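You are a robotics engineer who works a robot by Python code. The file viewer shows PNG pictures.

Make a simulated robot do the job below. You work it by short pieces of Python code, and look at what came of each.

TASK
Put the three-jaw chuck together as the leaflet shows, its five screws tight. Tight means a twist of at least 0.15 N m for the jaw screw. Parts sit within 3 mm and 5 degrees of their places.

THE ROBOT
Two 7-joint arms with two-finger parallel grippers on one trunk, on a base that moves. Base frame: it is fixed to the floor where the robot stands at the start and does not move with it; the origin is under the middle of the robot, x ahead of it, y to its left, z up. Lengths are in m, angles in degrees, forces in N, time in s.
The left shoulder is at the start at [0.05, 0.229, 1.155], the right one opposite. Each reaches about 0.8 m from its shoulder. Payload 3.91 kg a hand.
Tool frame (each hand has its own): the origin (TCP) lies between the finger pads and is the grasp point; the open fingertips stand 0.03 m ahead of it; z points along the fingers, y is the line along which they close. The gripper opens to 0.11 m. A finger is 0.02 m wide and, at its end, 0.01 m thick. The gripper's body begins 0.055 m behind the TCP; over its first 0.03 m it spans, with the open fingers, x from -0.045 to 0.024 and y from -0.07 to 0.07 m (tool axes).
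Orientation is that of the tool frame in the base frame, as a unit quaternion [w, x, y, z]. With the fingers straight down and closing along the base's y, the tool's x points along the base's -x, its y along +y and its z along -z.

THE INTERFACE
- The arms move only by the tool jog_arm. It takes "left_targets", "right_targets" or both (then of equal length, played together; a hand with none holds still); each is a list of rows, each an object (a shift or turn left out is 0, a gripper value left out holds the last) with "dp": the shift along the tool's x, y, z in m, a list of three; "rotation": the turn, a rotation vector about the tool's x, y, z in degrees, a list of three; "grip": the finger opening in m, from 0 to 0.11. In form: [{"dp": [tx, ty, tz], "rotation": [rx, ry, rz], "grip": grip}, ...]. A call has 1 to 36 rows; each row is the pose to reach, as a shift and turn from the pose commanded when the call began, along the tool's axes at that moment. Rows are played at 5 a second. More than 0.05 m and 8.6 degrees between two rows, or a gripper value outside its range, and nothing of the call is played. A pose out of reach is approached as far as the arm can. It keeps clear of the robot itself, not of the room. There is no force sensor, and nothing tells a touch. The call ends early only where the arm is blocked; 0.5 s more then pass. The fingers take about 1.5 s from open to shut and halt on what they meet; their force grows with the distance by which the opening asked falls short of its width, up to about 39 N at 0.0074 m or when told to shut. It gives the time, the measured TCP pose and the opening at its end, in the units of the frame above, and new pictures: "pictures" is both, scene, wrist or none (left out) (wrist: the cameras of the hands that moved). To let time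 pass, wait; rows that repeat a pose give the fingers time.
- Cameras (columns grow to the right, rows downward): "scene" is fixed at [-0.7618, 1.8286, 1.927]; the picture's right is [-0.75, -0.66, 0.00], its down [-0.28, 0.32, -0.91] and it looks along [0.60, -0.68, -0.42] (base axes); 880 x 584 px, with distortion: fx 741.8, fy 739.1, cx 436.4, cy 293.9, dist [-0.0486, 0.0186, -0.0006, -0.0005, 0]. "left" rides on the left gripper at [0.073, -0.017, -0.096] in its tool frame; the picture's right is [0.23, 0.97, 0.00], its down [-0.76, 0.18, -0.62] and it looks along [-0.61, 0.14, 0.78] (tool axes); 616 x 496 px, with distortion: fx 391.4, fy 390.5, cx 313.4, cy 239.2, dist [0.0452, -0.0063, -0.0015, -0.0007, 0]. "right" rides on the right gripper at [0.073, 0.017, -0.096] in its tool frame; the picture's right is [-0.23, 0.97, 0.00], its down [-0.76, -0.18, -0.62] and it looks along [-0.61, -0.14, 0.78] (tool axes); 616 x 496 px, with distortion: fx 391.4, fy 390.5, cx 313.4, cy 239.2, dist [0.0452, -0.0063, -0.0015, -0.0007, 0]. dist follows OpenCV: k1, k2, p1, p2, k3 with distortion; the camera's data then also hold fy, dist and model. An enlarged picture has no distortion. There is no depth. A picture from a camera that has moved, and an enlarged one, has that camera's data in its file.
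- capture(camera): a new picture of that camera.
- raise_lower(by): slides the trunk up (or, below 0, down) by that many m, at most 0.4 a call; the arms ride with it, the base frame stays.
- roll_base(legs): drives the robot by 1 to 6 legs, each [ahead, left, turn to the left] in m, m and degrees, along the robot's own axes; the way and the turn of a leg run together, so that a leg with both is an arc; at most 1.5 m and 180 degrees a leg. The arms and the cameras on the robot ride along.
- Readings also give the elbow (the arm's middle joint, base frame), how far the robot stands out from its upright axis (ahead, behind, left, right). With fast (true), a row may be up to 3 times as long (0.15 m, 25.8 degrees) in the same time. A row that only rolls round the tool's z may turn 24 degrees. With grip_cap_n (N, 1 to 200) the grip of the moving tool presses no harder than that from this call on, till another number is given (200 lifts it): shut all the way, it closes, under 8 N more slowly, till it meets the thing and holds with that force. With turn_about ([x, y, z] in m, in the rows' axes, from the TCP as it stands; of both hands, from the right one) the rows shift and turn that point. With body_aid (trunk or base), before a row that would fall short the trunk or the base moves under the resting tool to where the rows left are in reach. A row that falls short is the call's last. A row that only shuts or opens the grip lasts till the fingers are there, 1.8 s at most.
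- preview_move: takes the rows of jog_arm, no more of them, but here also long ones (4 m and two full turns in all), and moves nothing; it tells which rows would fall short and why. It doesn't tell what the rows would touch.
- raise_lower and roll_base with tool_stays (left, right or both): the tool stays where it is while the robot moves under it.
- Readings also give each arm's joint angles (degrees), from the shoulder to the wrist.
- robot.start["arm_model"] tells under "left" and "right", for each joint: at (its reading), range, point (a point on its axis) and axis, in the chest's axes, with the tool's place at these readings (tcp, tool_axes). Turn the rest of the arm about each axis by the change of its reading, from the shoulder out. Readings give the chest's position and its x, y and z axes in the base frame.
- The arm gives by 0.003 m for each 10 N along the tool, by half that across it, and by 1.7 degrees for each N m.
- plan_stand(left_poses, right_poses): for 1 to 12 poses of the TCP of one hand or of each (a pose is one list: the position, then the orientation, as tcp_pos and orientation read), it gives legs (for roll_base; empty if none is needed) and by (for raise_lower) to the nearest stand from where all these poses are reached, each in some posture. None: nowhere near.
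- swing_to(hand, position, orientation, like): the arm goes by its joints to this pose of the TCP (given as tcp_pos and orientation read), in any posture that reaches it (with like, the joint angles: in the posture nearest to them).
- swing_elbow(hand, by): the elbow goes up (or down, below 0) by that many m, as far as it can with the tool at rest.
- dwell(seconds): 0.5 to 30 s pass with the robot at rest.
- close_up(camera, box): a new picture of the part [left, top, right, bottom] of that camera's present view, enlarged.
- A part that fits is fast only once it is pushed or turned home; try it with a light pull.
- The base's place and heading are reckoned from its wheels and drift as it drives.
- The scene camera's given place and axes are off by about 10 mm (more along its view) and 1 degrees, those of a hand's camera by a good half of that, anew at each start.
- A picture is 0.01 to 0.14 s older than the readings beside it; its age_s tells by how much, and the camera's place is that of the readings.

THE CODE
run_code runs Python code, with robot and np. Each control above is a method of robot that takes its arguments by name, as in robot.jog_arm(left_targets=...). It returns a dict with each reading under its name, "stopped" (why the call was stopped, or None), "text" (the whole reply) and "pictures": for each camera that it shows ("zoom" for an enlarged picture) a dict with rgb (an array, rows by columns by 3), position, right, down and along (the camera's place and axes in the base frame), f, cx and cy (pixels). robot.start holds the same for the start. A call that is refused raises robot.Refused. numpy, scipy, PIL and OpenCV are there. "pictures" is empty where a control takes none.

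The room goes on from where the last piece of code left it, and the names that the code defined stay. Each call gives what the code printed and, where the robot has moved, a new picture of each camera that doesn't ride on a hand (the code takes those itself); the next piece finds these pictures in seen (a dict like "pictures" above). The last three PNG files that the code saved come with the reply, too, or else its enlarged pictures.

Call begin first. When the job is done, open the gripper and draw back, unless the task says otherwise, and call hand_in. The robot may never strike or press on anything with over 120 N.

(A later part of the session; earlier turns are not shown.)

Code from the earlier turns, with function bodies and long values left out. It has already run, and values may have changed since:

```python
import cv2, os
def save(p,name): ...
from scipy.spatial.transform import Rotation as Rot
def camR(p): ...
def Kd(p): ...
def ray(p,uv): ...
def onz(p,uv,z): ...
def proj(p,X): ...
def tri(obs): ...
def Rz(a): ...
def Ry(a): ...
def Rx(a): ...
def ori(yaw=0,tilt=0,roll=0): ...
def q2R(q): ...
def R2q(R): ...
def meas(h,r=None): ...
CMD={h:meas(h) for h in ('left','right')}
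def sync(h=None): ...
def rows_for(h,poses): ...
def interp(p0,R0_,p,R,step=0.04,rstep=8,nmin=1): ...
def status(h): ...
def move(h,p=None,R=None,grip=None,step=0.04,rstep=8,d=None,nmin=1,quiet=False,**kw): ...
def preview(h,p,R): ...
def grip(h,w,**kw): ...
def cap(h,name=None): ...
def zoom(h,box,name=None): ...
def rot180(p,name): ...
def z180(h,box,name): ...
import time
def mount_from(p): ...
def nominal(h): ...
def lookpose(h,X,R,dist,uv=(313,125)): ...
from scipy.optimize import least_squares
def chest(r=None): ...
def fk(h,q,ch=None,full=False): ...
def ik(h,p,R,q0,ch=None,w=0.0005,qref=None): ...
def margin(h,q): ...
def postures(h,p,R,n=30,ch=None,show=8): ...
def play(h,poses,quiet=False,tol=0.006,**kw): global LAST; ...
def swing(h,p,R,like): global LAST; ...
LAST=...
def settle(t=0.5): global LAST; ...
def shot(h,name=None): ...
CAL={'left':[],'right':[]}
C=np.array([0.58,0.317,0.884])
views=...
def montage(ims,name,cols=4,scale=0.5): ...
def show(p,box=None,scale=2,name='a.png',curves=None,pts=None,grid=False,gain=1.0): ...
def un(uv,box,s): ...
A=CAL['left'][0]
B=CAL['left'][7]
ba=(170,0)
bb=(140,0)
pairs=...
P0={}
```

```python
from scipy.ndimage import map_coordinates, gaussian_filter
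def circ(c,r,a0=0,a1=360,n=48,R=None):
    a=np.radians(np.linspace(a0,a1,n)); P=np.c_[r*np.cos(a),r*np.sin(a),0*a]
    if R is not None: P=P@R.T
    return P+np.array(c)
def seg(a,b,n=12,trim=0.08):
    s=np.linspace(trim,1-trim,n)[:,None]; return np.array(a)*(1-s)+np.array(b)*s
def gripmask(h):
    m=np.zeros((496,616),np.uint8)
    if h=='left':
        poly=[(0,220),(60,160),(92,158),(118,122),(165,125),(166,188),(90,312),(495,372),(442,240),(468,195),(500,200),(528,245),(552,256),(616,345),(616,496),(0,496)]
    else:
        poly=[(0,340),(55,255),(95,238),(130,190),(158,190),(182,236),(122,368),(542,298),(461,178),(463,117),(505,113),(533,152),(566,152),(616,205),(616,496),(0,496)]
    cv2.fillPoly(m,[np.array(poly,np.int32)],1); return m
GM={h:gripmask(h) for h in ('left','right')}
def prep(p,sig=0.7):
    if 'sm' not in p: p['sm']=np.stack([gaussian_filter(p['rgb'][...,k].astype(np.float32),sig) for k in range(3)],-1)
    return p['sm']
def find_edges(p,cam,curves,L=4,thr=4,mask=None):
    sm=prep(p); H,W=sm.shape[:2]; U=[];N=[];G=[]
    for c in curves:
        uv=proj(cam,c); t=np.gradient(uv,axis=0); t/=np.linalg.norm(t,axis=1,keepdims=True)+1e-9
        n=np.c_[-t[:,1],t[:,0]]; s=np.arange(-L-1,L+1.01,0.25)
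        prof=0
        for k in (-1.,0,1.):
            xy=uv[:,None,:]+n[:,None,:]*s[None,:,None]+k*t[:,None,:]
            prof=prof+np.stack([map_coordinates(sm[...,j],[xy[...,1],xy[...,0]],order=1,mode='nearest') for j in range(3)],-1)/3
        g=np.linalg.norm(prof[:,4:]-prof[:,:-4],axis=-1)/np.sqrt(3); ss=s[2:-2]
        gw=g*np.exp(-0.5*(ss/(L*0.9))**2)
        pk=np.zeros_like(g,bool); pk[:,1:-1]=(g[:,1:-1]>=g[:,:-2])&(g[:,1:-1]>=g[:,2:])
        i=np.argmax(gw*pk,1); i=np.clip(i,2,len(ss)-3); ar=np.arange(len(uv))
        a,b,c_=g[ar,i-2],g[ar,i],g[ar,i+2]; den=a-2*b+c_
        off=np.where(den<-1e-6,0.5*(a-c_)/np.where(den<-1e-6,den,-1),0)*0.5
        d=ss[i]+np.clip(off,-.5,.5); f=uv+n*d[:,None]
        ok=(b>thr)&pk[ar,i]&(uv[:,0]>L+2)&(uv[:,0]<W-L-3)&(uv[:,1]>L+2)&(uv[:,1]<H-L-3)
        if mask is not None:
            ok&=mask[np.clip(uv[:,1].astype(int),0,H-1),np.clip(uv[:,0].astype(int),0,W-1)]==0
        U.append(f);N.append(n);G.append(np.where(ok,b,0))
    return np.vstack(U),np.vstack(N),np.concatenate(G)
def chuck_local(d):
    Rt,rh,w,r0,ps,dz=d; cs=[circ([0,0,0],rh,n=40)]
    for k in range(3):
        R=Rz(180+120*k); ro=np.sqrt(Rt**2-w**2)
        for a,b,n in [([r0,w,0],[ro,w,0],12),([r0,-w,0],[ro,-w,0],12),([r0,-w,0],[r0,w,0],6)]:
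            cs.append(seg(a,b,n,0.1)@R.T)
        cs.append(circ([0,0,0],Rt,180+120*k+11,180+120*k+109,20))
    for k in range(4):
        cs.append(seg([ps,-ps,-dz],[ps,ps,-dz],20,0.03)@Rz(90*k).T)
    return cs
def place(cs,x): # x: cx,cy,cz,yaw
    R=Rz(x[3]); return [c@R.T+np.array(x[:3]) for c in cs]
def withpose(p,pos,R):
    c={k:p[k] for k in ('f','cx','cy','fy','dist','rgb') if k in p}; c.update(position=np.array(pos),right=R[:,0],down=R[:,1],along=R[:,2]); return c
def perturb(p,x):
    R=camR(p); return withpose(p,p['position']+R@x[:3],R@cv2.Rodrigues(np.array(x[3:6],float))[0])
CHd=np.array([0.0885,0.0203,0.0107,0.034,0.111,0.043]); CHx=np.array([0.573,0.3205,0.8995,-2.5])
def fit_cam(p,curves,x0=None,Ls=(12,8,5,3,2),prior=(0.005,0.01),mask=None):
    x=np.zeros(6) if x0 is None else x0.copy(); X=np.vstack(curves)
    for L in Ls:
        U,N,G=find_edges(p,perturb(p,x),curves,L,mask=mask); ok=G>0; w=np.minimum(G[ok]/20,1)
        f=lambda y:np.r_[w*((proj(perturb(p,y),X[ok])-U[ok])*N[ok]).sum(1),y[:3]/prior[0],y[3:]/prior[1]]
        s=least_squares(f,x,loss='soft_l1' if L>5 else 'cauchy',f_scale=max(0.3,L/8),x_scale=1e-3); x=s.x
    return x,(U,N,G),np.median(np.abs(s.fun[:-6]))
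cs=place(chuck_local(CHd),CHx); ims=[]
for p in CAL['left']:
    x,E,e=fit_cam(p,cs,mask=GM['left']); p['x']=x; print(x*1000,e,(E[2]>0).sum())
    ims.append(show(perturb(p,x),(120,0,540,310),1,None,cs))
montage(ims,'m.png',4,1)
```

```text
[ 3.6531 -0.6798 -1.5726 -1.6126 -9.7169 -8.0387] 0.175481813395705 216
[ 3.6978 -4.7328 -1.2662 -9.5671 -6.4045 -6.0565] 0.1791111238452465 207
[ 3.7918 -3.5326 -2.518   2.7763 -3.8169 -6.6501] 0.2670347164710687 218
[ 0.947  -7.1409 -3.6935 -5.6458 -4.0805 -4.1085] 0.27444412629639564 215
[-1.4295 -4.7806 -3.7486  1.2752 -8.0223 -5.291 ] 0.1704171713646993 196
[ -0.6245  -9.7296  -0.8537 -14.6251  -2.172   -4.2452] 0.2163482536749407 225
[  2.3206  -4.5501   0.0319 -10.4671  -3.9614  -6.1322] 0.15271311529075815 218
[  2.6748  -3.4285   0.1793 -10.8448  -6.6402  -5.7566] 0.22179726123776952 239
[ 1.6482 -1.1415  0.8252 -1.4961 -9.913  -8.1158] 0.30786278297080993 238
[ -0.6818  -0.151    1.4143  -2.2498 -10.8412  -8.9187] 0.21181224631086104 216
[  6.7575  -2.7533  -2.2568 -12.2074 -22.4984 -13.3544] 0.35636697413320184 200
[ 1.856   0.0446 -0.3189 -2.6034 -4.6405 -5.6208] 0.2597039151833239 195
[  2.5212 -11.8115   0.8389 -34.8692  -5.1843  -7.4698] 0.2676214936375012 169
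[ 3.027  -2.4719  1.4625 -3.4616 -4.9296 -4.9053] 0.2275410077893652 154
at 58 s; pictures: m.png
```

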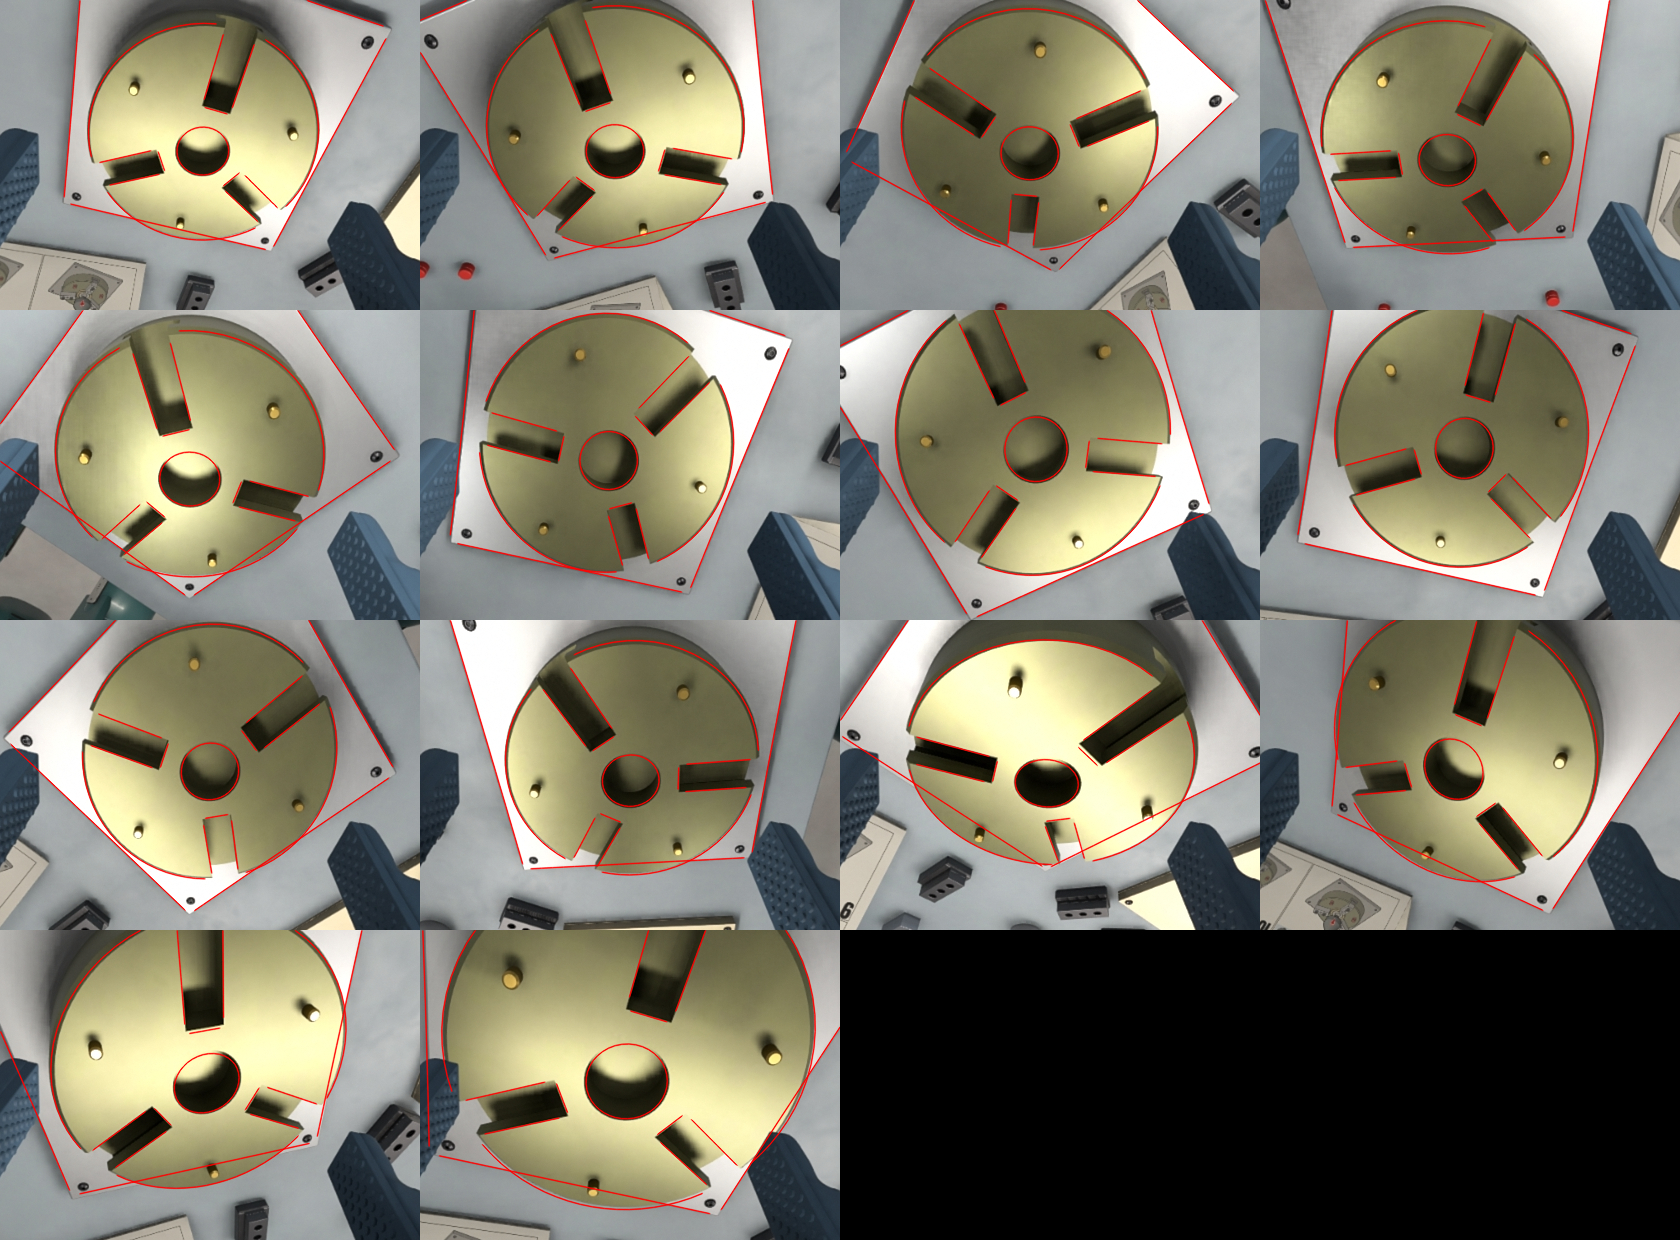

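```python
def rv2R(v): return cv2.Rodrigues(np.array(v,float))[0]
def R2rv(R): return Rot.from_matrix(R).as_rotvec()
def avgmount(ps):
    t=np.mean([mount_from(p)[0] for p in ps],0); R=Rot.from_matrix([mount_from(p)[1] for p in ps]).mean().as_matrix(); return t,R
print(avgmount(CAL['left']))
NOM={'left':(np.array([0.0728,-0.0170,-0.0957]),avgmount(CAL['left'])[1])}
def vis_chuck(cam,X,x,Rr=0.093):
    o=cam['position']; ok=np.ones(len(X),bool)
    low=X[:,2]<x[2]-0.01
    for z in (x[2],x[2]-0.02):
        s=(z-o[2])/(X[:,2]-o[2]); P=o+(X-o)*s[:,None]
        ok&=~(low&(np.hypot(P[:,0]-x[0],P[:,1]-x[1])<Rr))
    return ok
def tool_from_cam(p,h):
    t,Rm=NOM[h]; R=camR(p)@Rm.T; return p['position']-R@t,R
def camfor(p,h,he,dx,base):
    tp,tR=base; t,Rm=NOM[h]
    tp=tp+dx[:3]; tR=rv2R(dx[3:])@tR
    return withpose(p,tp+tR@(t+he[:3]),tR@Rm@rv2R(he[3:])),(tp,tR)
def bundle(h,ps,bases,d0,x0,he0,dx0,Ls=(3,2,2),sp=0.0007,sr=0.002,fixd=False,init=None):
    n=len(ps); y=np.r_[d0,x0,he0,dx0.ravel()]
    for it,L in enumerate(Ls):
        cs=place(chuck_local(y[:6]),y[6:10]); E=[]
        for i,p in enumerate(ps):
            cam=init[i] if (init and it==0) else camfor(p,h,y[10:16],y[16+6*i:22+6*i],bases[i])[0]
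            U,N,G=find_edges(p,cam,cs,L,mask=GM[h]); ok=(G>0)&vis_chuck(cam,np.vstack(cs),y[6:10]); E.append((U[ok],N[ok],np.minimum(G[ok]/25,1),ok))
        def f(y):
            X=np.vstack(place(chuck_local(y[:6]),y[6:10])); out=[]
            for i,p in enumerate(ps):
                dx=y[16+6*i:22+6*i]; cam=camfor(p,h,y[10:16],dx,bases[i])[0]; U,N,w,ok=E[i]
                e=w*((proj(cam,X[ok])-U)*N).sum(1)
                s=3.0 if (init and it==0) else 0.35
                out+= [np.sign(e)*np.sqrt(np.log1p((e/s)**2))*s/0.7,dx[:3]/sp,dx[3:]/sr]
            out+=[y[10:13]/0.01,y[13:16]/0.02,(y[:6]-d0)/(1e-6 if fixd else 0.01)]
            return np.concatenate(out)
        sc=np.full(len(y),1e-3); sc[9]=0.1
        s=least_squares(f,y,x_scale=sc,max_nfev=15); y=s.x
        print(L,'cost',round(s.cost,1),len(s.fun))
    cov=np.linalg.inv(s.jac.T@s.jac); sd=np.sqrt(np.diag(cov))
    return y,sd
ps=CAL['left']; t0=time.time()
bases=[tool_from_cam(p,'left') for p in ps]
y,sd=bundle('left',ps,bases,CHd,CHx,np.zeros(6),np.zeros((len(ps),6)),init=[perturb(p,p['x']) for p in ps])
print(time.time()-t0)
print('dims',y[:6]*1000,sd[:6]*1000);print('pose',y[6:10],sd[6:10]);print('he',y[10:16]*1000,sd[10:16]*1000)
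for i,p in enumerate(ps):
    tp,tR=camfor(p,'left',y[10:16],y[16+6*i:22+6*i],bases[i])[1]
    print(np.round(y[16+6*i:22+6*i]*1000,1),'vs tcp',np.round((tp-p['tool'][0])*1000,1),np.round(R2rv(tR@p['tool'][1].T)*1000,1),'vs cmd',np.round((tp-p['cmd'][0])*1000,1),np.round(R2rv(tR@p['cmd'][1].T)*1000,1))
```

```text
(array([ 0.0726, -0.0168, -0.0955]), array([[ 0.2268, -0.7619, -0.6067],
       [ 0.9739,  0.1775,  0.1413],
       [ 0.    , -0.6229,  0.7823]]))
3 cost 862.4 3039
2 cost 169.6 2961
2 cost 162.5 2974
35.128140449523926
dims [ 88.6328  21.4008  10.7343  34.5984 109.9183  40.6525] [0.6807 0.1671 0.0855 0.2692 0.844  0.3902]
pose [ 0.5713  0.317   0.9012 -2.4255] [0.0003 0.0003 0.001  0.2131]
he [  4.8848  -1.1013   0.7694 -10.2276  -7.6124  -7.3987] [1.0265 0.5475 2.1548 1.0293 2.2161 3.0765]
[-0.6 -0.   0.6 -0.4 -0.2 -0.5] vs tcp [-0.  -0.  -0.1] [ 1.2  1.7 -1.6] vs cmd [-0.7 -0.5  0.7] [-2.8  1.7  2.4]
[ 0.3  0.1 -0.3 -0.9 -1.2  0.9] vs tcp [-0.8 -0.7  0.4] [-0.  -1.8 -1.2] vs cmd [-0.5  0.3 -0.3] [-1.9 -1.2  2.3]
[ 0.7  0.9  0.1 -0.2 -2.4  2.1] vs tcp [ 0.2 -0.7 -0.8] [-2.4 -0.6 -2.2] vs cmd [ 0.4 -1.3 -0.4] [-0.7 -1.8 -0.3]
[ 0.7  0.  -0.2 -0.1 -1.5  0.6] vs tcp [ 0.3 -0.2 -0.1] [2.  0.2 1.1] vs cmd [ 0.4 -1.1  0.8] [-0.3  3.5  4.7]
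[-0.4 -0.  -0.1 -0.5 -0.   0. ] vs tcp [-0.7 -2.6 -0. ] [1.6 0.7 1.3] vs cmd [-1.  -1.6 -0.9] [ 2.1 -1.2  3.6]
[-1.1  0.1 -0.7 -0.6 -0.1 -0.5] vs tcp [-1.3 -0.8 -0.4] [ 0.  -1.1 -1.1] vs cmd [ 0.8 -1.7  0.3] [2.2 1.5 0.7]
[ 0.5 -0.7  0.1 -0.4 -0.   0.7] vs tcp [-0.4 -1.1 -0.2] [ 1.5  0.  -1.7] vs cmd [ 1.7 -0.9 -0.2] [-0.3  2.2  0.8]
[-0.2 -0.   0.2 -0.6  2.  -0.4] vs tcp [-0.1  0.3 -0.2] [ 0.5 -2.7  2.2] vs cmd [0.9 0.  0.2] [ 0.8 -2.5  4.2]
[-0.6 -0.8 -0.6 -2.5  1.3  0.3] vs tcp [ 0.5  0.2 -0.3] [ 2.  -1.3  1.3] vs cmd [-0.6 -0.4 -0.7] [-4.7  0.6 -1.3]
[ 0.6  0.1 -0.1 -0.3 -0.9  0.8] vs tcp [-1.9  0.3 -0.6] [-3.4 -0.1  1.5] vs cmd [-0.6 -0.7 -0.1] [-0.6 -0.6 -0.4]
[-0.6  0.3  1.3  1.2 -0.3 -2.3] vs tcp [-1.2 -0.1 -0.7] [ 0.6  0.8 -0.9] vs cmd [-0.6 -0.5 -0.9] [-0.3 -1.2 -2.5]
[ 0.7 -0.3  0.2 -1.8 -1.2 -0.8] vs tcp [-0.3  0.3 -0.3] [-1.4  0.2 -2.3] vs cmd [-0.8  0.5 -1.4] [-4.  -1.7 -1.9]
[ 0.6 -0.2 -0.9  0.6 -0.5  0.2] vs tcp [ 0.7 -0.4  0.5] [-0.7 -1.2  2.5] vs cmd [-0.2 -1.1  0.2] [-1.3  2.2  3.4]
[-0.4  0.5  0.4 -0.   0.7 -0.1] vs tcp [-0.1  0.5 -0.8] [-0.5  0.  -0.1] vs cmd [ 0.  -1.  -0.9] [-0.5 -4.   1.9]
at 58 s; pictures: none, as the robot has not moved
```

```python
HE={'left':y[10:16].copy()}; YL=y.copy()
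CHd=y[:6].copy(); CHx=y[6:10].copy()
def toolcam(p,h=None):
    "camera in the tool frame"
    h=h or p['hand']; t,Rm=NOM[h]; he=HE[h]
    return withpose(p,t+he[:3],Rm@rv2R(he[3:]))
def fingerlines(w):
    cs=[]
    for s in (-1,1):
        y_=s*w/2
        cs.append(np.array([[-.01,y_,-.03],[-.01,y_,.03],[.01,y_,.03],[.01,y_,-.03]]))
        cs.append(np.array([[.01,y_,.03],[.01,y_+s*.01,.03],[.01,y_+s*.01,0.0]]))
    return cs
ims=[]
grip('left',0.02); settle()
z1=zoom('left',[230,140,390,290]); w=LAST['left_grip_width']; print(w)
show(toolcam(z1),None,1.5,'a.png',fingerlines(w),gain=1.6)
grip('left',0.0); settle()
z2=zoom('left',[230,140,390,290]); w=LAST['left_grip_width']; print(w)
show(toolcam(z2),None,1.5,'b.png',fingerlines(w),gain=1.6)
```

```text
left t=60 p=[0.5609 0.3095 0.9879] err_mm=[ 0.1 -1.5 -0.2] rot_err=[-0.   -0.23  0.11] grip=0.0205 J=[121.0, 16.8, -118.3, 111.9, 113.0, -63.9, 82.0]
0.0205
left t=61 p=[0.5609 0.3095 0.9879] err_mm=[ 0.1 -1.5 -0.2] rot_err=[-0.   -0.23  0.11] grip=0.0001 J=[121.0, 16.8, -118.3, 111.9, 113.0, -63.9, 82.0]
0.0001
at 62 s; pictures: scene, a.png, b.png
```

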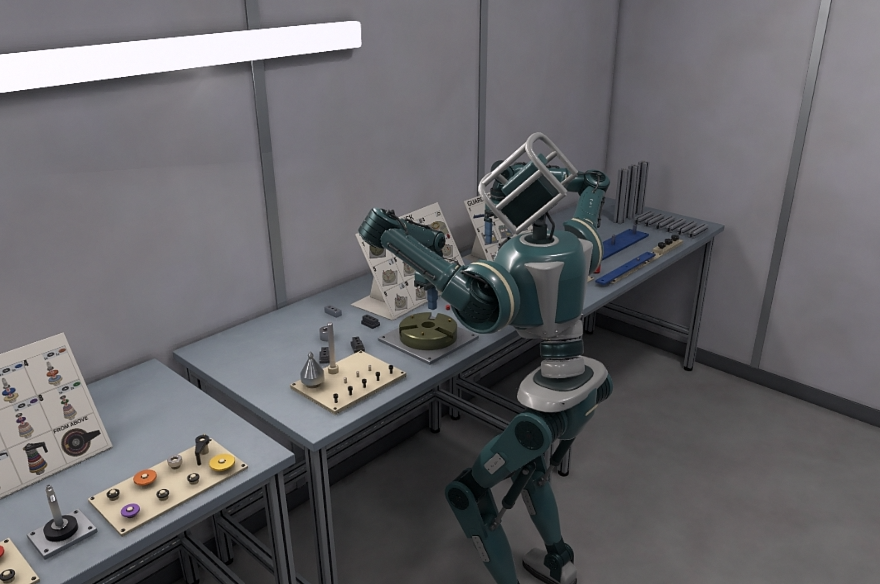

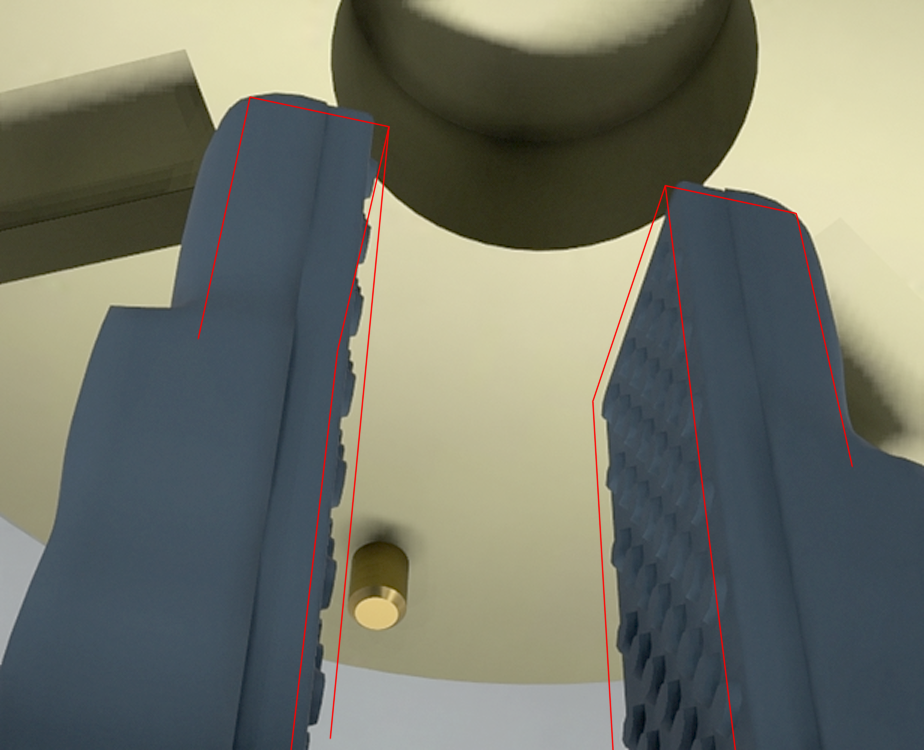

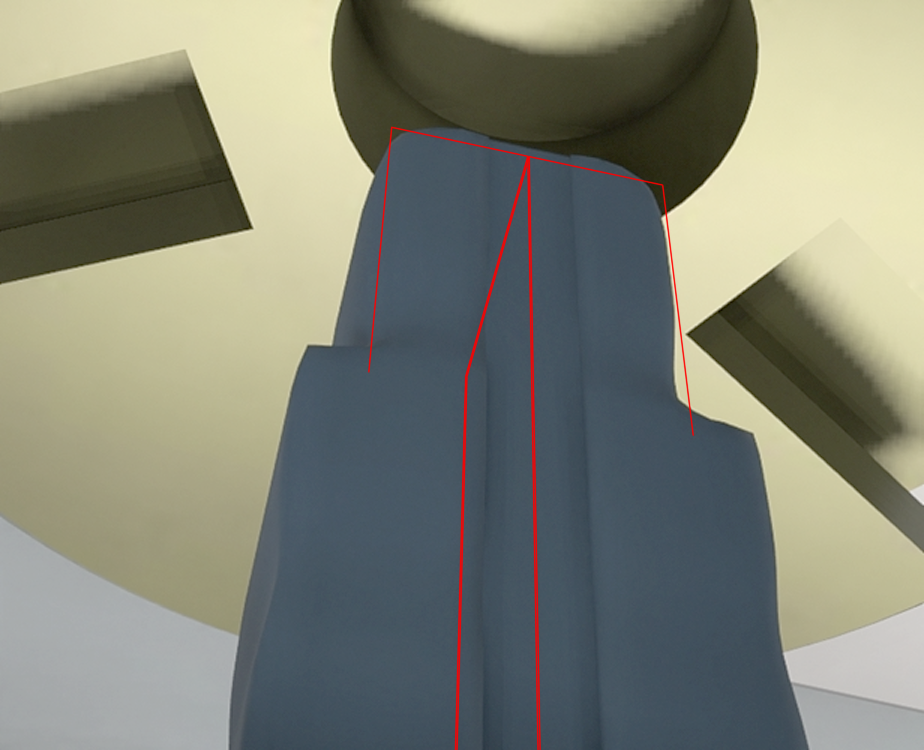

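```python
def calib(p,h=None):
    "attach the best tool pose and the calibrated camera pose"
    h=h or p['hand']
    if 'raw' not in p: p['raw']={k:p[k] for k in ('position','right','down','along')}
    tp,tR=tool_from_cam(p['raw'],h)
    tp2,tR2=p['tool']
    tp=0.5*tp+0.5*tp2; tR=rv2R(0.4*R2rv(tR2@tR.T))@tR
    settool(p,tp,tR); return p
def settool(p,tp,tR):
    h=p['hand']; t,Rm=NOM[h]; he=HE[h]; R=tR@Rm@rv2R(he[3:])
    p['T']=(tp,tR); p.update(position=tp+tR@(t+he[:3]),right=R[:,0],down=R[:,1],along=R[:,2]); return p
def look(h,name=None,wait=True):
    if wait: settle()
    q=cap(h,name); q['cmd']=CMD[h]; q['J']=np.array(LAST[h+'_joint angles']); q['w']=LAST[h+'_grip_width']; return calib(q)
def zat(p,X,half=45,name=None):
    "zoom round the world point X; p is a fresh look"
    u,v=proj(p,np.array(X,float)); hw=half*616/500
    l=np.clip(u-hw,0,616-2*hw); t=np.clip(v-half,0,496-2*half)
    z=zoom(p['hand'],[l,t,l+2*hw,t+2*half],name); settool(z,*p['T']); z['w']=p.get('w'); return z
move('left',[0.56,0.33,1.1],ori(0),grip=0.11)
R=ori(-10,0); move('left',lookpose('left',[0.76,0.47,0.86],R,0.36,(313,170)),R)
V1=look('left','a.png')
R=ori(-60,0); move('left',lookpose('left',[0.76,0.47,0.86],R,0.34,(313,150)),R)
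V2=look('left','b.png')
```

```text
left t=63 p=[0.5613 0.3276 1.1001] err_mm=[ 1.3 -2.4  0.1] rot_err=[ 0.   -0.23  0.11] grip=0.0676 J=[130.8, 23.0, -110.2, 108.2, 125.1, -77.8, 74.4]
left t=64 p=[0.6648 0.4639 1.0811] err_mm=[ 1.   0.6 -1.1] rot_err=[-0.11  0.01 -0.1 ] grip=0.1101 J=[124.3, 37.3, -116.7, 94.8, 116.5, -84.2, 39.2]
left t=66 p=[0.7094 0.522  1.0714] err_mm=[-0.4  0.4 -0.8] rot_err=[ 0.1  -0.06 -0.16] grip=0.1101 J=[116.6, 40.8, -111.6, 83.7, 109.9, -89.0, -21.7]
at 67 s; pictures: scene, a.png, b.png
```

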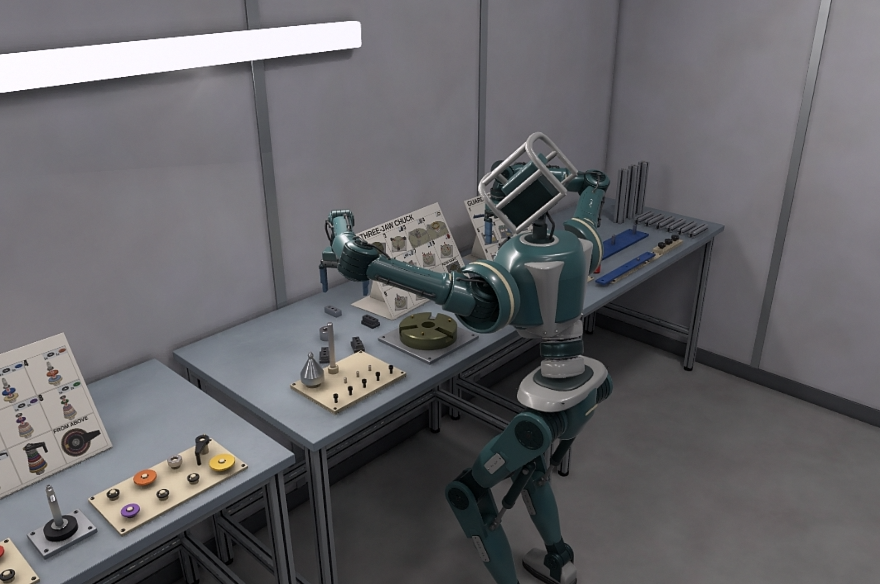

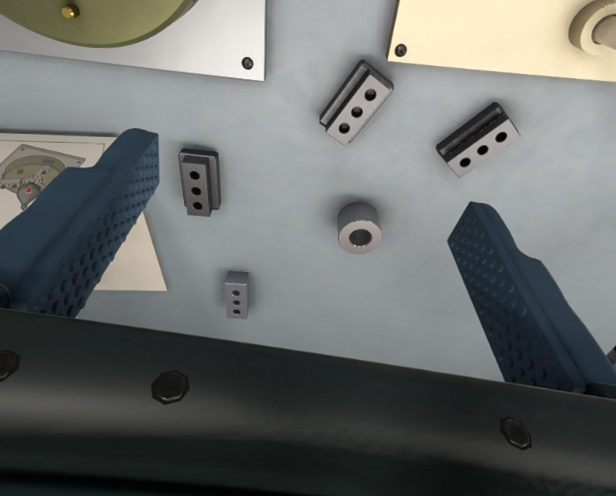

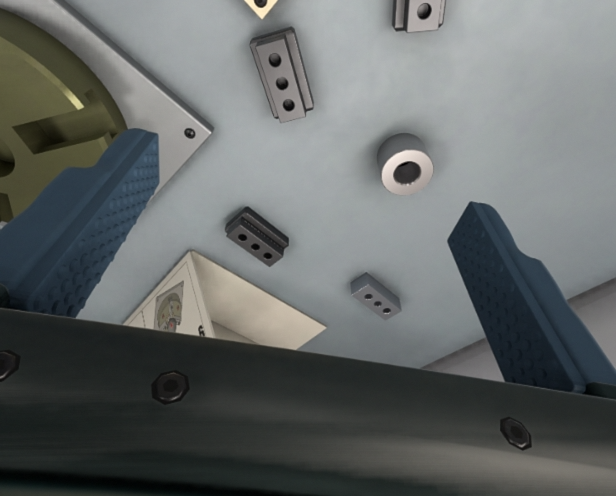

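```python
for k,(u,v) in dict(mA=((197,190),(255,247)),mA1=((195,175),(242,238)),mB=((357,112),(282,84)),mB1=((370,95),(275,60)),sl=((359,237),(407,173)),tA=((236,302),(377,303)),tA1=((236,293),(368,296)),leaf=((166,290),(326,327)),lf2=((112,136),(192,251)),pl=((264,80),(213,130))).items():
    print(k,tri([(V1,u),(V2,v)]))
zb=zat(V2,[0.715,0.49,0.87],62,'a.png')
za=zat(V2,[0.79,0.35,0.87],42,'b.png')
```

```text
mA (array([0.7783, 0.3615, 0.8766]), [0.0006, 0.0006])
mA1 (array([0.7625, 0.3621, 0.877 ]), [0.0004, 0.0004])
mB (array([0.6991, 0.4957, 0.8748]), [0.0003, 0.0003])
mB1 (array([0.6856, 0.5042, 0.8737]), [0.0001, 0.0001])
sl (array([0.8198, 0.513 , 0.8792]), [0.0001, 0.0001])
tA (array([0.9308, 0.3854, 0.8713]), [0.0004, 0.0004])
tA1 (array([0.9143, 0.3867, 0.8723]), [0.0006, 0.0006])
leaf (array([0.9354, 0.2998, 0.8531]), [0.0004, 0.0004])
lf2 (array([0.7479, 0.2824, 0.8413]), [0.0001, 0.0001])
pl (array([0.685 , 0.4219, 0.855 ]), [0.0004, 0.0004])
at 67 s; pictures: a.png, b.png
```

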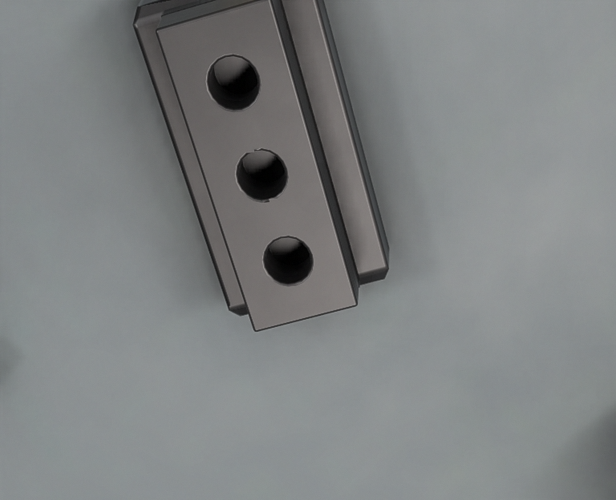

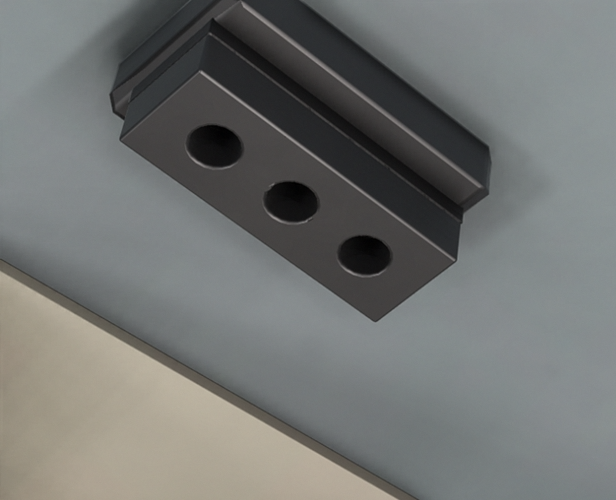

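```python
mB=np.array([0.699,0.4957,0.875])
R=ori(-32,0); move('left',lookpose('left',mB,R,0.20,(313,140)),R)
p=look('left'); zB1=zat(p,mB-[0,0,.01],80,'a.png')
R=ori(58,15); pp=lookpose('left',mB,R,0.21,(313,170)); print(pp)
move('left',d=[0,0,0.04]); move('left',pp+[0,0,0.03],R); move('left',pp,R)
p=look('left'); zB2=zat(p,mB-[0,0,.01],60,'b.png')
```

```text
left t=68 p=[0.6909 0.496  0.9639] err_mm=[-0.9 -0.6  0.8] rot_err=[ 0.22 -0.06  0.09] grip=0.1101 J=[109.8, 40.2, -118.9, 92.4, 104.7, -74.1, 14.2]
[0.6804 0.4524 0.9561]
left t=69 p=[0.6908 0.4958 1.0019] err_mm=[-1.  -0.8 -1.2] rot_err=[ 0.11 -0.03  0.06] grip=0.1101 J=[114.0, 40.3, -117.8, 92.2, 107.8, -78.1, 13.3]
left t=72 p=[0.68   0.4523 0.9862] err_mm=[-0.4 -0.1  0.1] rot_err=[ 0.16 -0.17  0.19] grip=0.1101 J=[117.4, 28.8, -124.0, 99.6, 97.8, -75.4, 121.4]
left t=73 p=[0.678  0.453  0.9565] err_mm=[-2.4  0.6  0.4] rot_err=[ 0.19 -0.12 -0.22] grip=0.1101 J=[114.1, 28.5, -125.2, 99.8, 94.7, -72.8, 123.1]
at 73 s; pictures: scene, a.png, b.png
```

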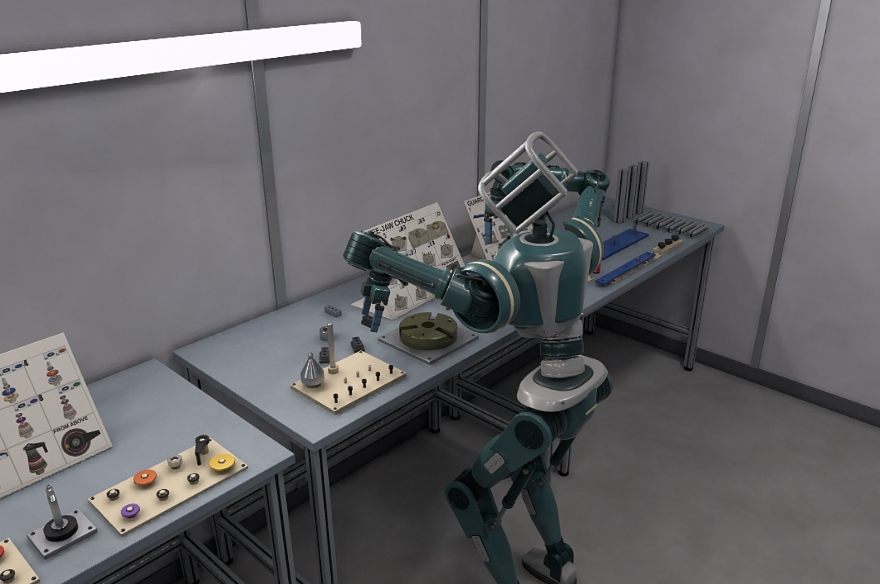

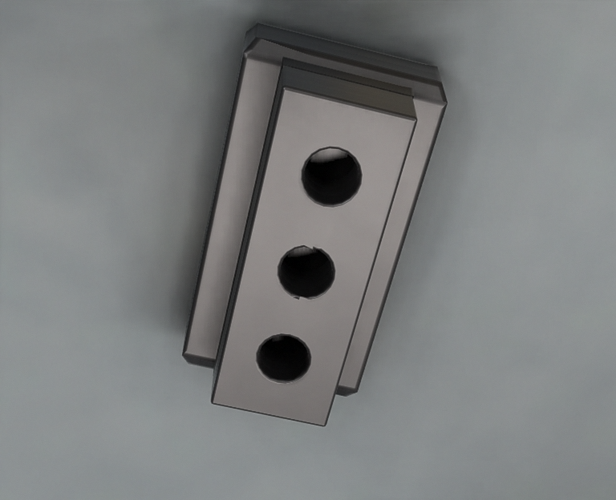

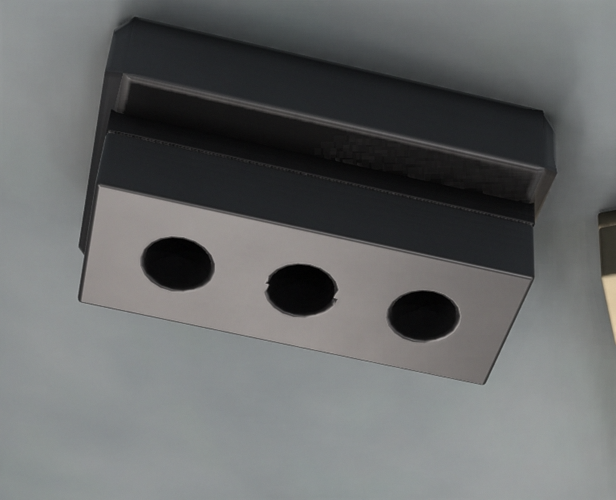

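```python
def fitmodel(model,x0,pics,free=None,Ls=(10,6,3,2),prior=None,masks=None,thr=2,verbose=True,sig=None):
    x=np.array(x0,float); free=list(range(len(x))) if free is None else list(free); xs=x.copy()
    for L in Ls:
        E=[]
        for k,p in enumerate(pics):
            cs=model(x,p); U,N,G=find_edges(p,p,cs,L,thr=thr,mask=None if masks is None else masks[k]); ok=G>0
            E.append((U[ok],N[ok],np.minimum(G[ok]/10,1),ok))
        def f(z):
            xx=x.copy(); xx[free]=z; out=[]
            for p,(U,N,w,ok) in zip(pics,E):
                X=np.vstack(model(xx,p))[ok]; out.append(w*((proj(p,X)-U)*N).sum(1))
            if prior is not None: out.append(((xx-xs)/np.array(prior))[free])
            return np.concatenate(out)
        s=least_squares(f,x[free],loss='soft_l1' if L>5 else 'cauchy',f_scale=max(0.5,L/6),x_scale='jac'); x[free]=s.x
    if verbose: print('fit: n',len(s.fun),'median px',round(float(np.median(np.abs(s.fun))),2),'inl',round(float((np.abs(s.fun)<1).mean()),2))
    return x
def rect(L,W,z=0,n=(14,7),trim=0.08):
    a,b=L/2,W/2
    return [seg([-a,b,z],[a,b,z],n[0],trim),seg([-a,-b,z],[a,-b,z],n[0],trim),seg([a,-b,z],[a,b,z],n[1],trim),seg([-a,-b,z],[-a,b,z],n[1],trim)]
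def jawtop(x,p=None):
    # cx,cy,z,yaw,L,W,pitch,r,rmid
    return place(rect(x[4],x[5])+[circ([k*x[6],0,0],x[7] if k else x[8],n=20) for k in (-1,0,1)],x)
c1=[(284,88),(417,120),(326,427),(212,403)]; 
print([onz(zB1,c,0.875) for c in c1])
pairs=dict(t1=((284,88),(98,185)),t2=((417,120),(79,301)),t3=((326,427),(485,384)),t4=((212,403),(534,279)),h1=((331,177),(178,264)),h2=((306,272),(302,290)),h3=((283,358),(424,317)),low=((283,58),(108,130)),ft=((247,56),(124,74)),fb=((247,30),(134,16)),fb2=((257,23),(116,31)))
Q={}
for k,(u,v) in pairs.items():
    Q[k],e=tri([(zB1,u),(zB2,v)]); print(k,Q[k],e)
```

```text
[array([0.6701, 0.5015, 0.875 ]), array([0.6809, 0.5188, 0.875 ]), array([0.7278, 0.4897, 0.875 ]), array([0.7168, 0.4724, 0.875 ])]
t1 [0.704  0.492  0.8463] [0.0248, 0.0248]
t2 [0.7173 0.5124 0.8443] [0.0247, 0.0247]
t3 [0.6876 0.4931 0.9095] [0.0168, 0.0168]
t4 [0.6794 0.4791 0.909 ] [0.017, 0.017]
h1 [0.7074 0.5002 0.8537] [0.0134, 0.0134]
h2 [0.6993 0.4953 0.8733] [0.0002, 0.0002]
h3 [0.6898 0.4897 0.8951] [0.0108, 0.0108]
low [0.7031 0.492  0.8353] [0.0257, 0.0257]
ft [0.7004 0.4863 0.831 ] [0.0242, 0.0242]
fb [0.6998 0.4861 0.8185] [0.0248, 0.0248]
fb2 [0.7007 0.4874 0.8202] [0.0268, 0.0268]
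at 73 s; pictures: none, as the robot has not moved
```

```python
pairs=dict(t1=((284,88),(534,279)),t2=((417,120),(485,384)),t3=((326,427),(79,301)),t4=((212,403),(98,185)),h1=((331,177),(424,317)),h2=((306,272),(302,290)),h3=((283,358),(178,264)),low=((283,58),(534,222)),ft=((247,56),(543,172)),fb=((247,30),(543,111)),fb2=((257,23),(553,130)),ft2=((186,354),(124,75)))
for k,(u,v) in pairs.items():
    Q[k],e=tri([(zB1,u),(zB2,v)]); print(k,Q[k],e, (Rz(32)@(Q[k]-[0.6993,0.4953,0.8733]))*1000)
xB=fitmodel(jawtop,[0.6993,0.4953,0.8735,-32,0.056,0.0205,0.016,0.0046,0.0046],[zB1,zB2]); print(xB)
show(zB1,None,1.5,'a.png',jawtop(xB),gain=1.8); show(zB2,None,1.5,'b.png',jawtop(xB),gain=1.8)
```

```text
t1 [0.6704 0.5013 0.8734] [0.0002, 0.0002] [-27.7131 -10.1854   0.1331]
t2 [0.6812 0.5187 0.8732] [0.0003, 0.0003] [-27.7475  10.2921  -0.1386]
t3 [0.7285 0.4894 0.8731] [0.0004, 0.0004] [27.9224 10.5045 -0.1977]
t4 [0.7174 0.472  0.8734] [0.0003, 0.0003] [ 27.7187 -10.1731   0.1211]
h1 [0.6854 0.5039 0.8735] [0.0002, 0.0002] [-16.3143  -0.0326   0.2299]
h2 [0.6993 0.4953 0.8733] [0.0002, 0.0002] [-0.0092 -0.0018 -0.0188]
h3 [0.713  0.4867 0.8734] [0.0002, 0.0002] [16.2092 -0.0549  0.0544]
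low [0.6698 0.5015 0.8626] [0.0003, 0.0003] [-28.2851 -10.383  -10.6967]
ft [0.6679 0.496  0.8601] [0.0003, 0.0003] [-27.0266 -16.0969 -13.1559]
fb [0.6674 0.4958 0.8482] [0.0001, 0.0001] [-27.3231 -16.4715 -25.0998]
fb2 [0.6665 0.4979 0.8498] [0.0, 0.0] [-29.1677 -15.1499 -23.4651]
ft2 [0.7139 0.4674 0.8594] [0.0003, 0.0003] [ 27.166  -15.9315 -13.9379]
fit: n 201 median px 0.34 inl 0.82
[  0.6994   0.4953   0.8732 -31.9906   0.0559   0.0201   0.0163   0.0046   0.0046]
at 73 s; pictures: a.png, b.png
```

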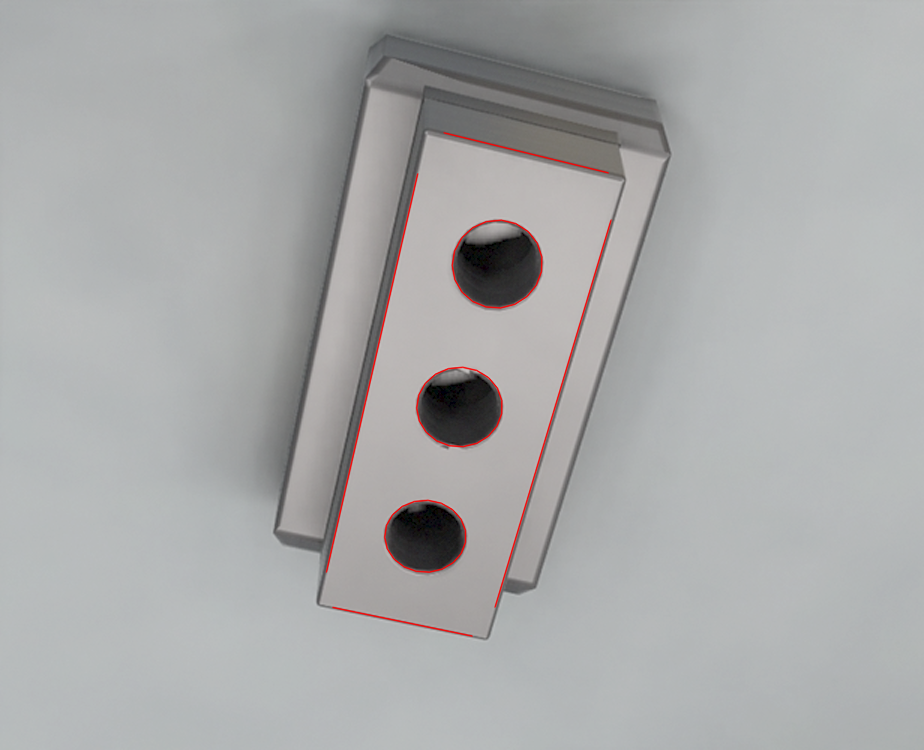

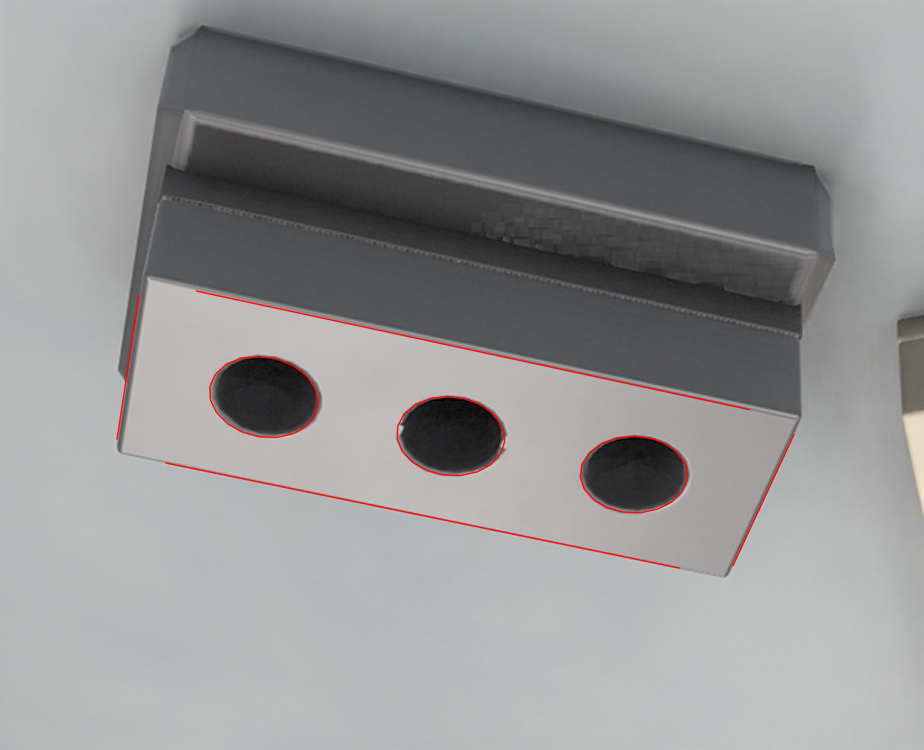

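```python
def pol(r,a,dz=0,t=0):
    a=np.radians(a+CHx[3]); return np.array([CHx[0]+r*np.cos(a)-t*np.sin(a),CHx[1]+r*np.sin(a)+t*np.cos(a),CHx[2]+dz])
def refine(p,Ls=(4,3,2),sp=0.0006,sr=0.002,extra=None,plate=True,verbose=True,mask=None,skip=None):
    "correct the tool pose of a full picture by the chuck's edges"
    h=p['hand']; cs=place(chuck_local(CHd),CHx)
    if skip: cs=[c for i,c in enumerate(cs) if i not in skip]
    X=np.vstack(cs); tp,tR=p['T']; x=np.zeros(6)
    if mask is None and 'dist' in p: mask=GM[h]
    def cam(x): return camfor(p,h,HE[h],x,(tp,tR))[0]
    for L in Ls:
        U,N,G=find_edges(p,cam(x),cs,L,mask=mask); ok=(G>0)&vis_chuck(cam(x),X,CHx); w=np.minimum(G[ok]/25,1)
        def f(y):
            e=w*((proj(cam(y),X[ok])-U[ok])*N[ok]).sum(1); s=max(0.35,L/6)
            return np.r_[np.sign(e)*np.sqrt(np.log1p((e/s)**2))*s/0.5,y[:3]/sp,y[3:]/sr]
        s=least_squares(f,x,x_scale=1e-3); x=s.x
    if verbose: print('refine',np.round(x*1000,2),'n',ok.sum(),'med',round(float(np.median(np.abs(s.fun[:-6])))*0.5,2))
    settool(p,tp+x[:3],rv2R(x[3:])@tR); return p
move('left',d=[0,0,0.06])
R=ori(-122,22); pp=lookpose('left',pol(0.09,60,-0.012),R,0.22,(313,130)); print(pp)
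move('left',[0.66,0.46,1.03],ori(-122,0))
move('left',pp,R)
p=look('left','a.png'); refine(p); zS=zat(p,pol(0.09,60,-0.015),50,'b.png')
```

```text
left t=74 p=[0.6793 0.4525 1.0177] err_mm=[-1.1  0.1  1.6] rot_err=[ 0.19 -0.12 -0.22] grip=0.1101 J=[120.4, 29.5, -122.1, 99.1, 100.7, -78.7, 119.1]
[0.6427 0.4371 0.986 ]
left t=80 p=[0.662  0.4603 1.0298] err_mm=[ 2.   0.3 -0.2] rot_err=[0.04 0.16 0.15] grip=0.1101 J=[112.4, 40.3, -108.3, 98.3, 106.3, -84.4, -67.8]
left t=81 p=[0.6446 0.438  0.9851] err_mm=[ 1.9  0.9 -0.9] rot_err=[-0.19  0.05  0.15] grip=0.1101 J=[102.4, 44.3, -105.6, 94.7, 120.1, -76.9, -77.6]
refine [ 0.39 -1.07 -0.44 -0.73  0.48 -0.07] n 215 med 0.15
at 82 s; pictures: scene, a.png, b.png
```

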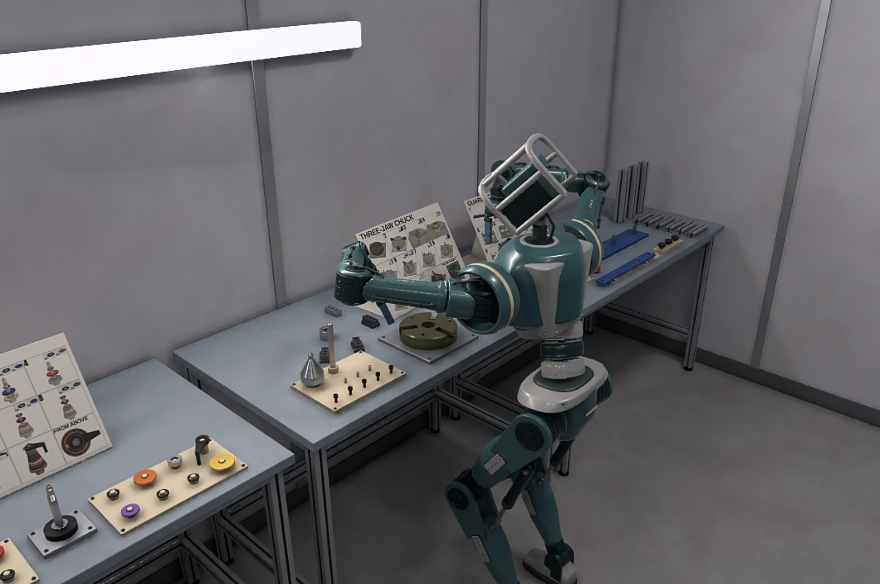

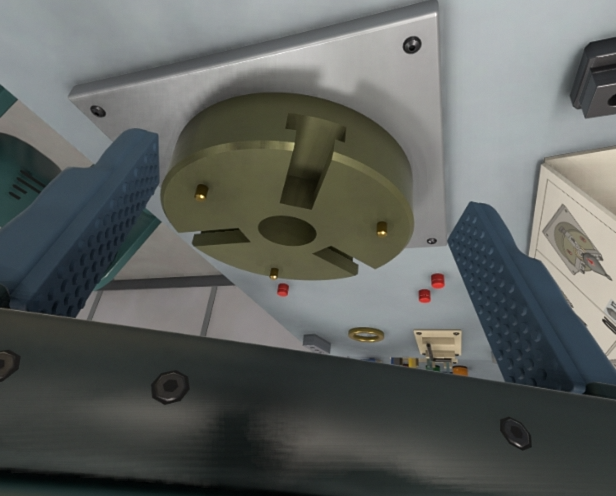

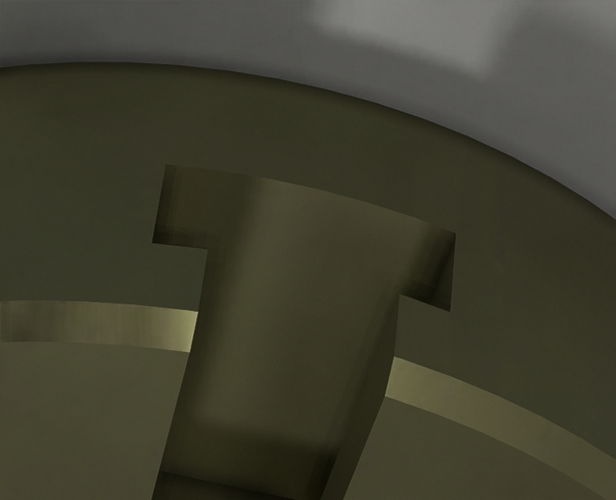

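```python
def loc(X,a):
    return Rz(-(a+CHx[3]))@(np.array(X)-CHx[:3])
def oncyl(p,uv,R):
    o,v=ray(p,uv); d=o[:2]-CHx[:2]; A=v[:2]@v[:2];B=2*d@v[:2];Cc=d@d-R*R
    return o+v*(-B-np.sqrt(B*B-4*A*Cc))/(2*A)
print('top',[loc(onz(zS,uv,CHx[2]),60)*1000 for uv in [(189,352),(386,396)]])
for Rr in (0.090,0.091,0.092):
    print(Rr)
    for k,uv in dict(chL=(198,311),chR=(394,356),lipL=(206,248),lipR=(400,294),upL=(153,242),upR=(450,311),flL=(166,164),flR=(456,233),base=(300,86)).items():
        print('  ',k,np.round(loc(oncyl(zS,uv,Rr),60)*1000,1))
```

```text
top [array([86.5685, 10.7285,  0.    ]), array([ 86.6143, -11.0793,   0.    ])]
0.09
   chL [89.4 10.7 -3.4]
   chR [ 89.3 -11.   -3.4]
   lipL [ 89.3  10.9 -12.5]
   lipR [ 89.3 -11.  -12.4]
   upL [ 88.5  16.6 -12.4]
   upR [ 88.4 -17.1 -12.5]
   flL [ 88.4  16.7 -24.3]
   flR [ 88.4 -17.1 -24.4]
   base [ 89.9   3.1 -39.8]
0.091
   chL [90.4 10.7 -2.4]
   chR [ 90.4 -10.8  -2.4]
   lipL [ 90.3  10.9 -11.5]
   lipR [ 90.4 -10.8 -11.4]
   upL [ 89.5  16.6 -11.4]
   upR [ 89.4 -16.8 -11.5]
   flL [ 89.5  16.7 -23.2]
   flR [ 89.4 -16.8 -23.3]
   base [ 90.9   3.2 -38.7]
0.092
   chL [91.4 10.8 -1.5]
   chR [ 91.4 -10.6  -1.5]
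   lipL [ 91.3  11.  -10.5]
   lipR [ 91.4 -10.6 -10.4]
   upL [ 90.5  16.6 -10.5]
   upR [ 90.5 -16.5 -10.4]
   flL [ 90.5  16.7 -22.2]
   flR [ 90.5 -16.6 -22.2]
   base [ 91.9   3.3 -37.6]
at 82 s; pictures: none, as the robot has not moved
```

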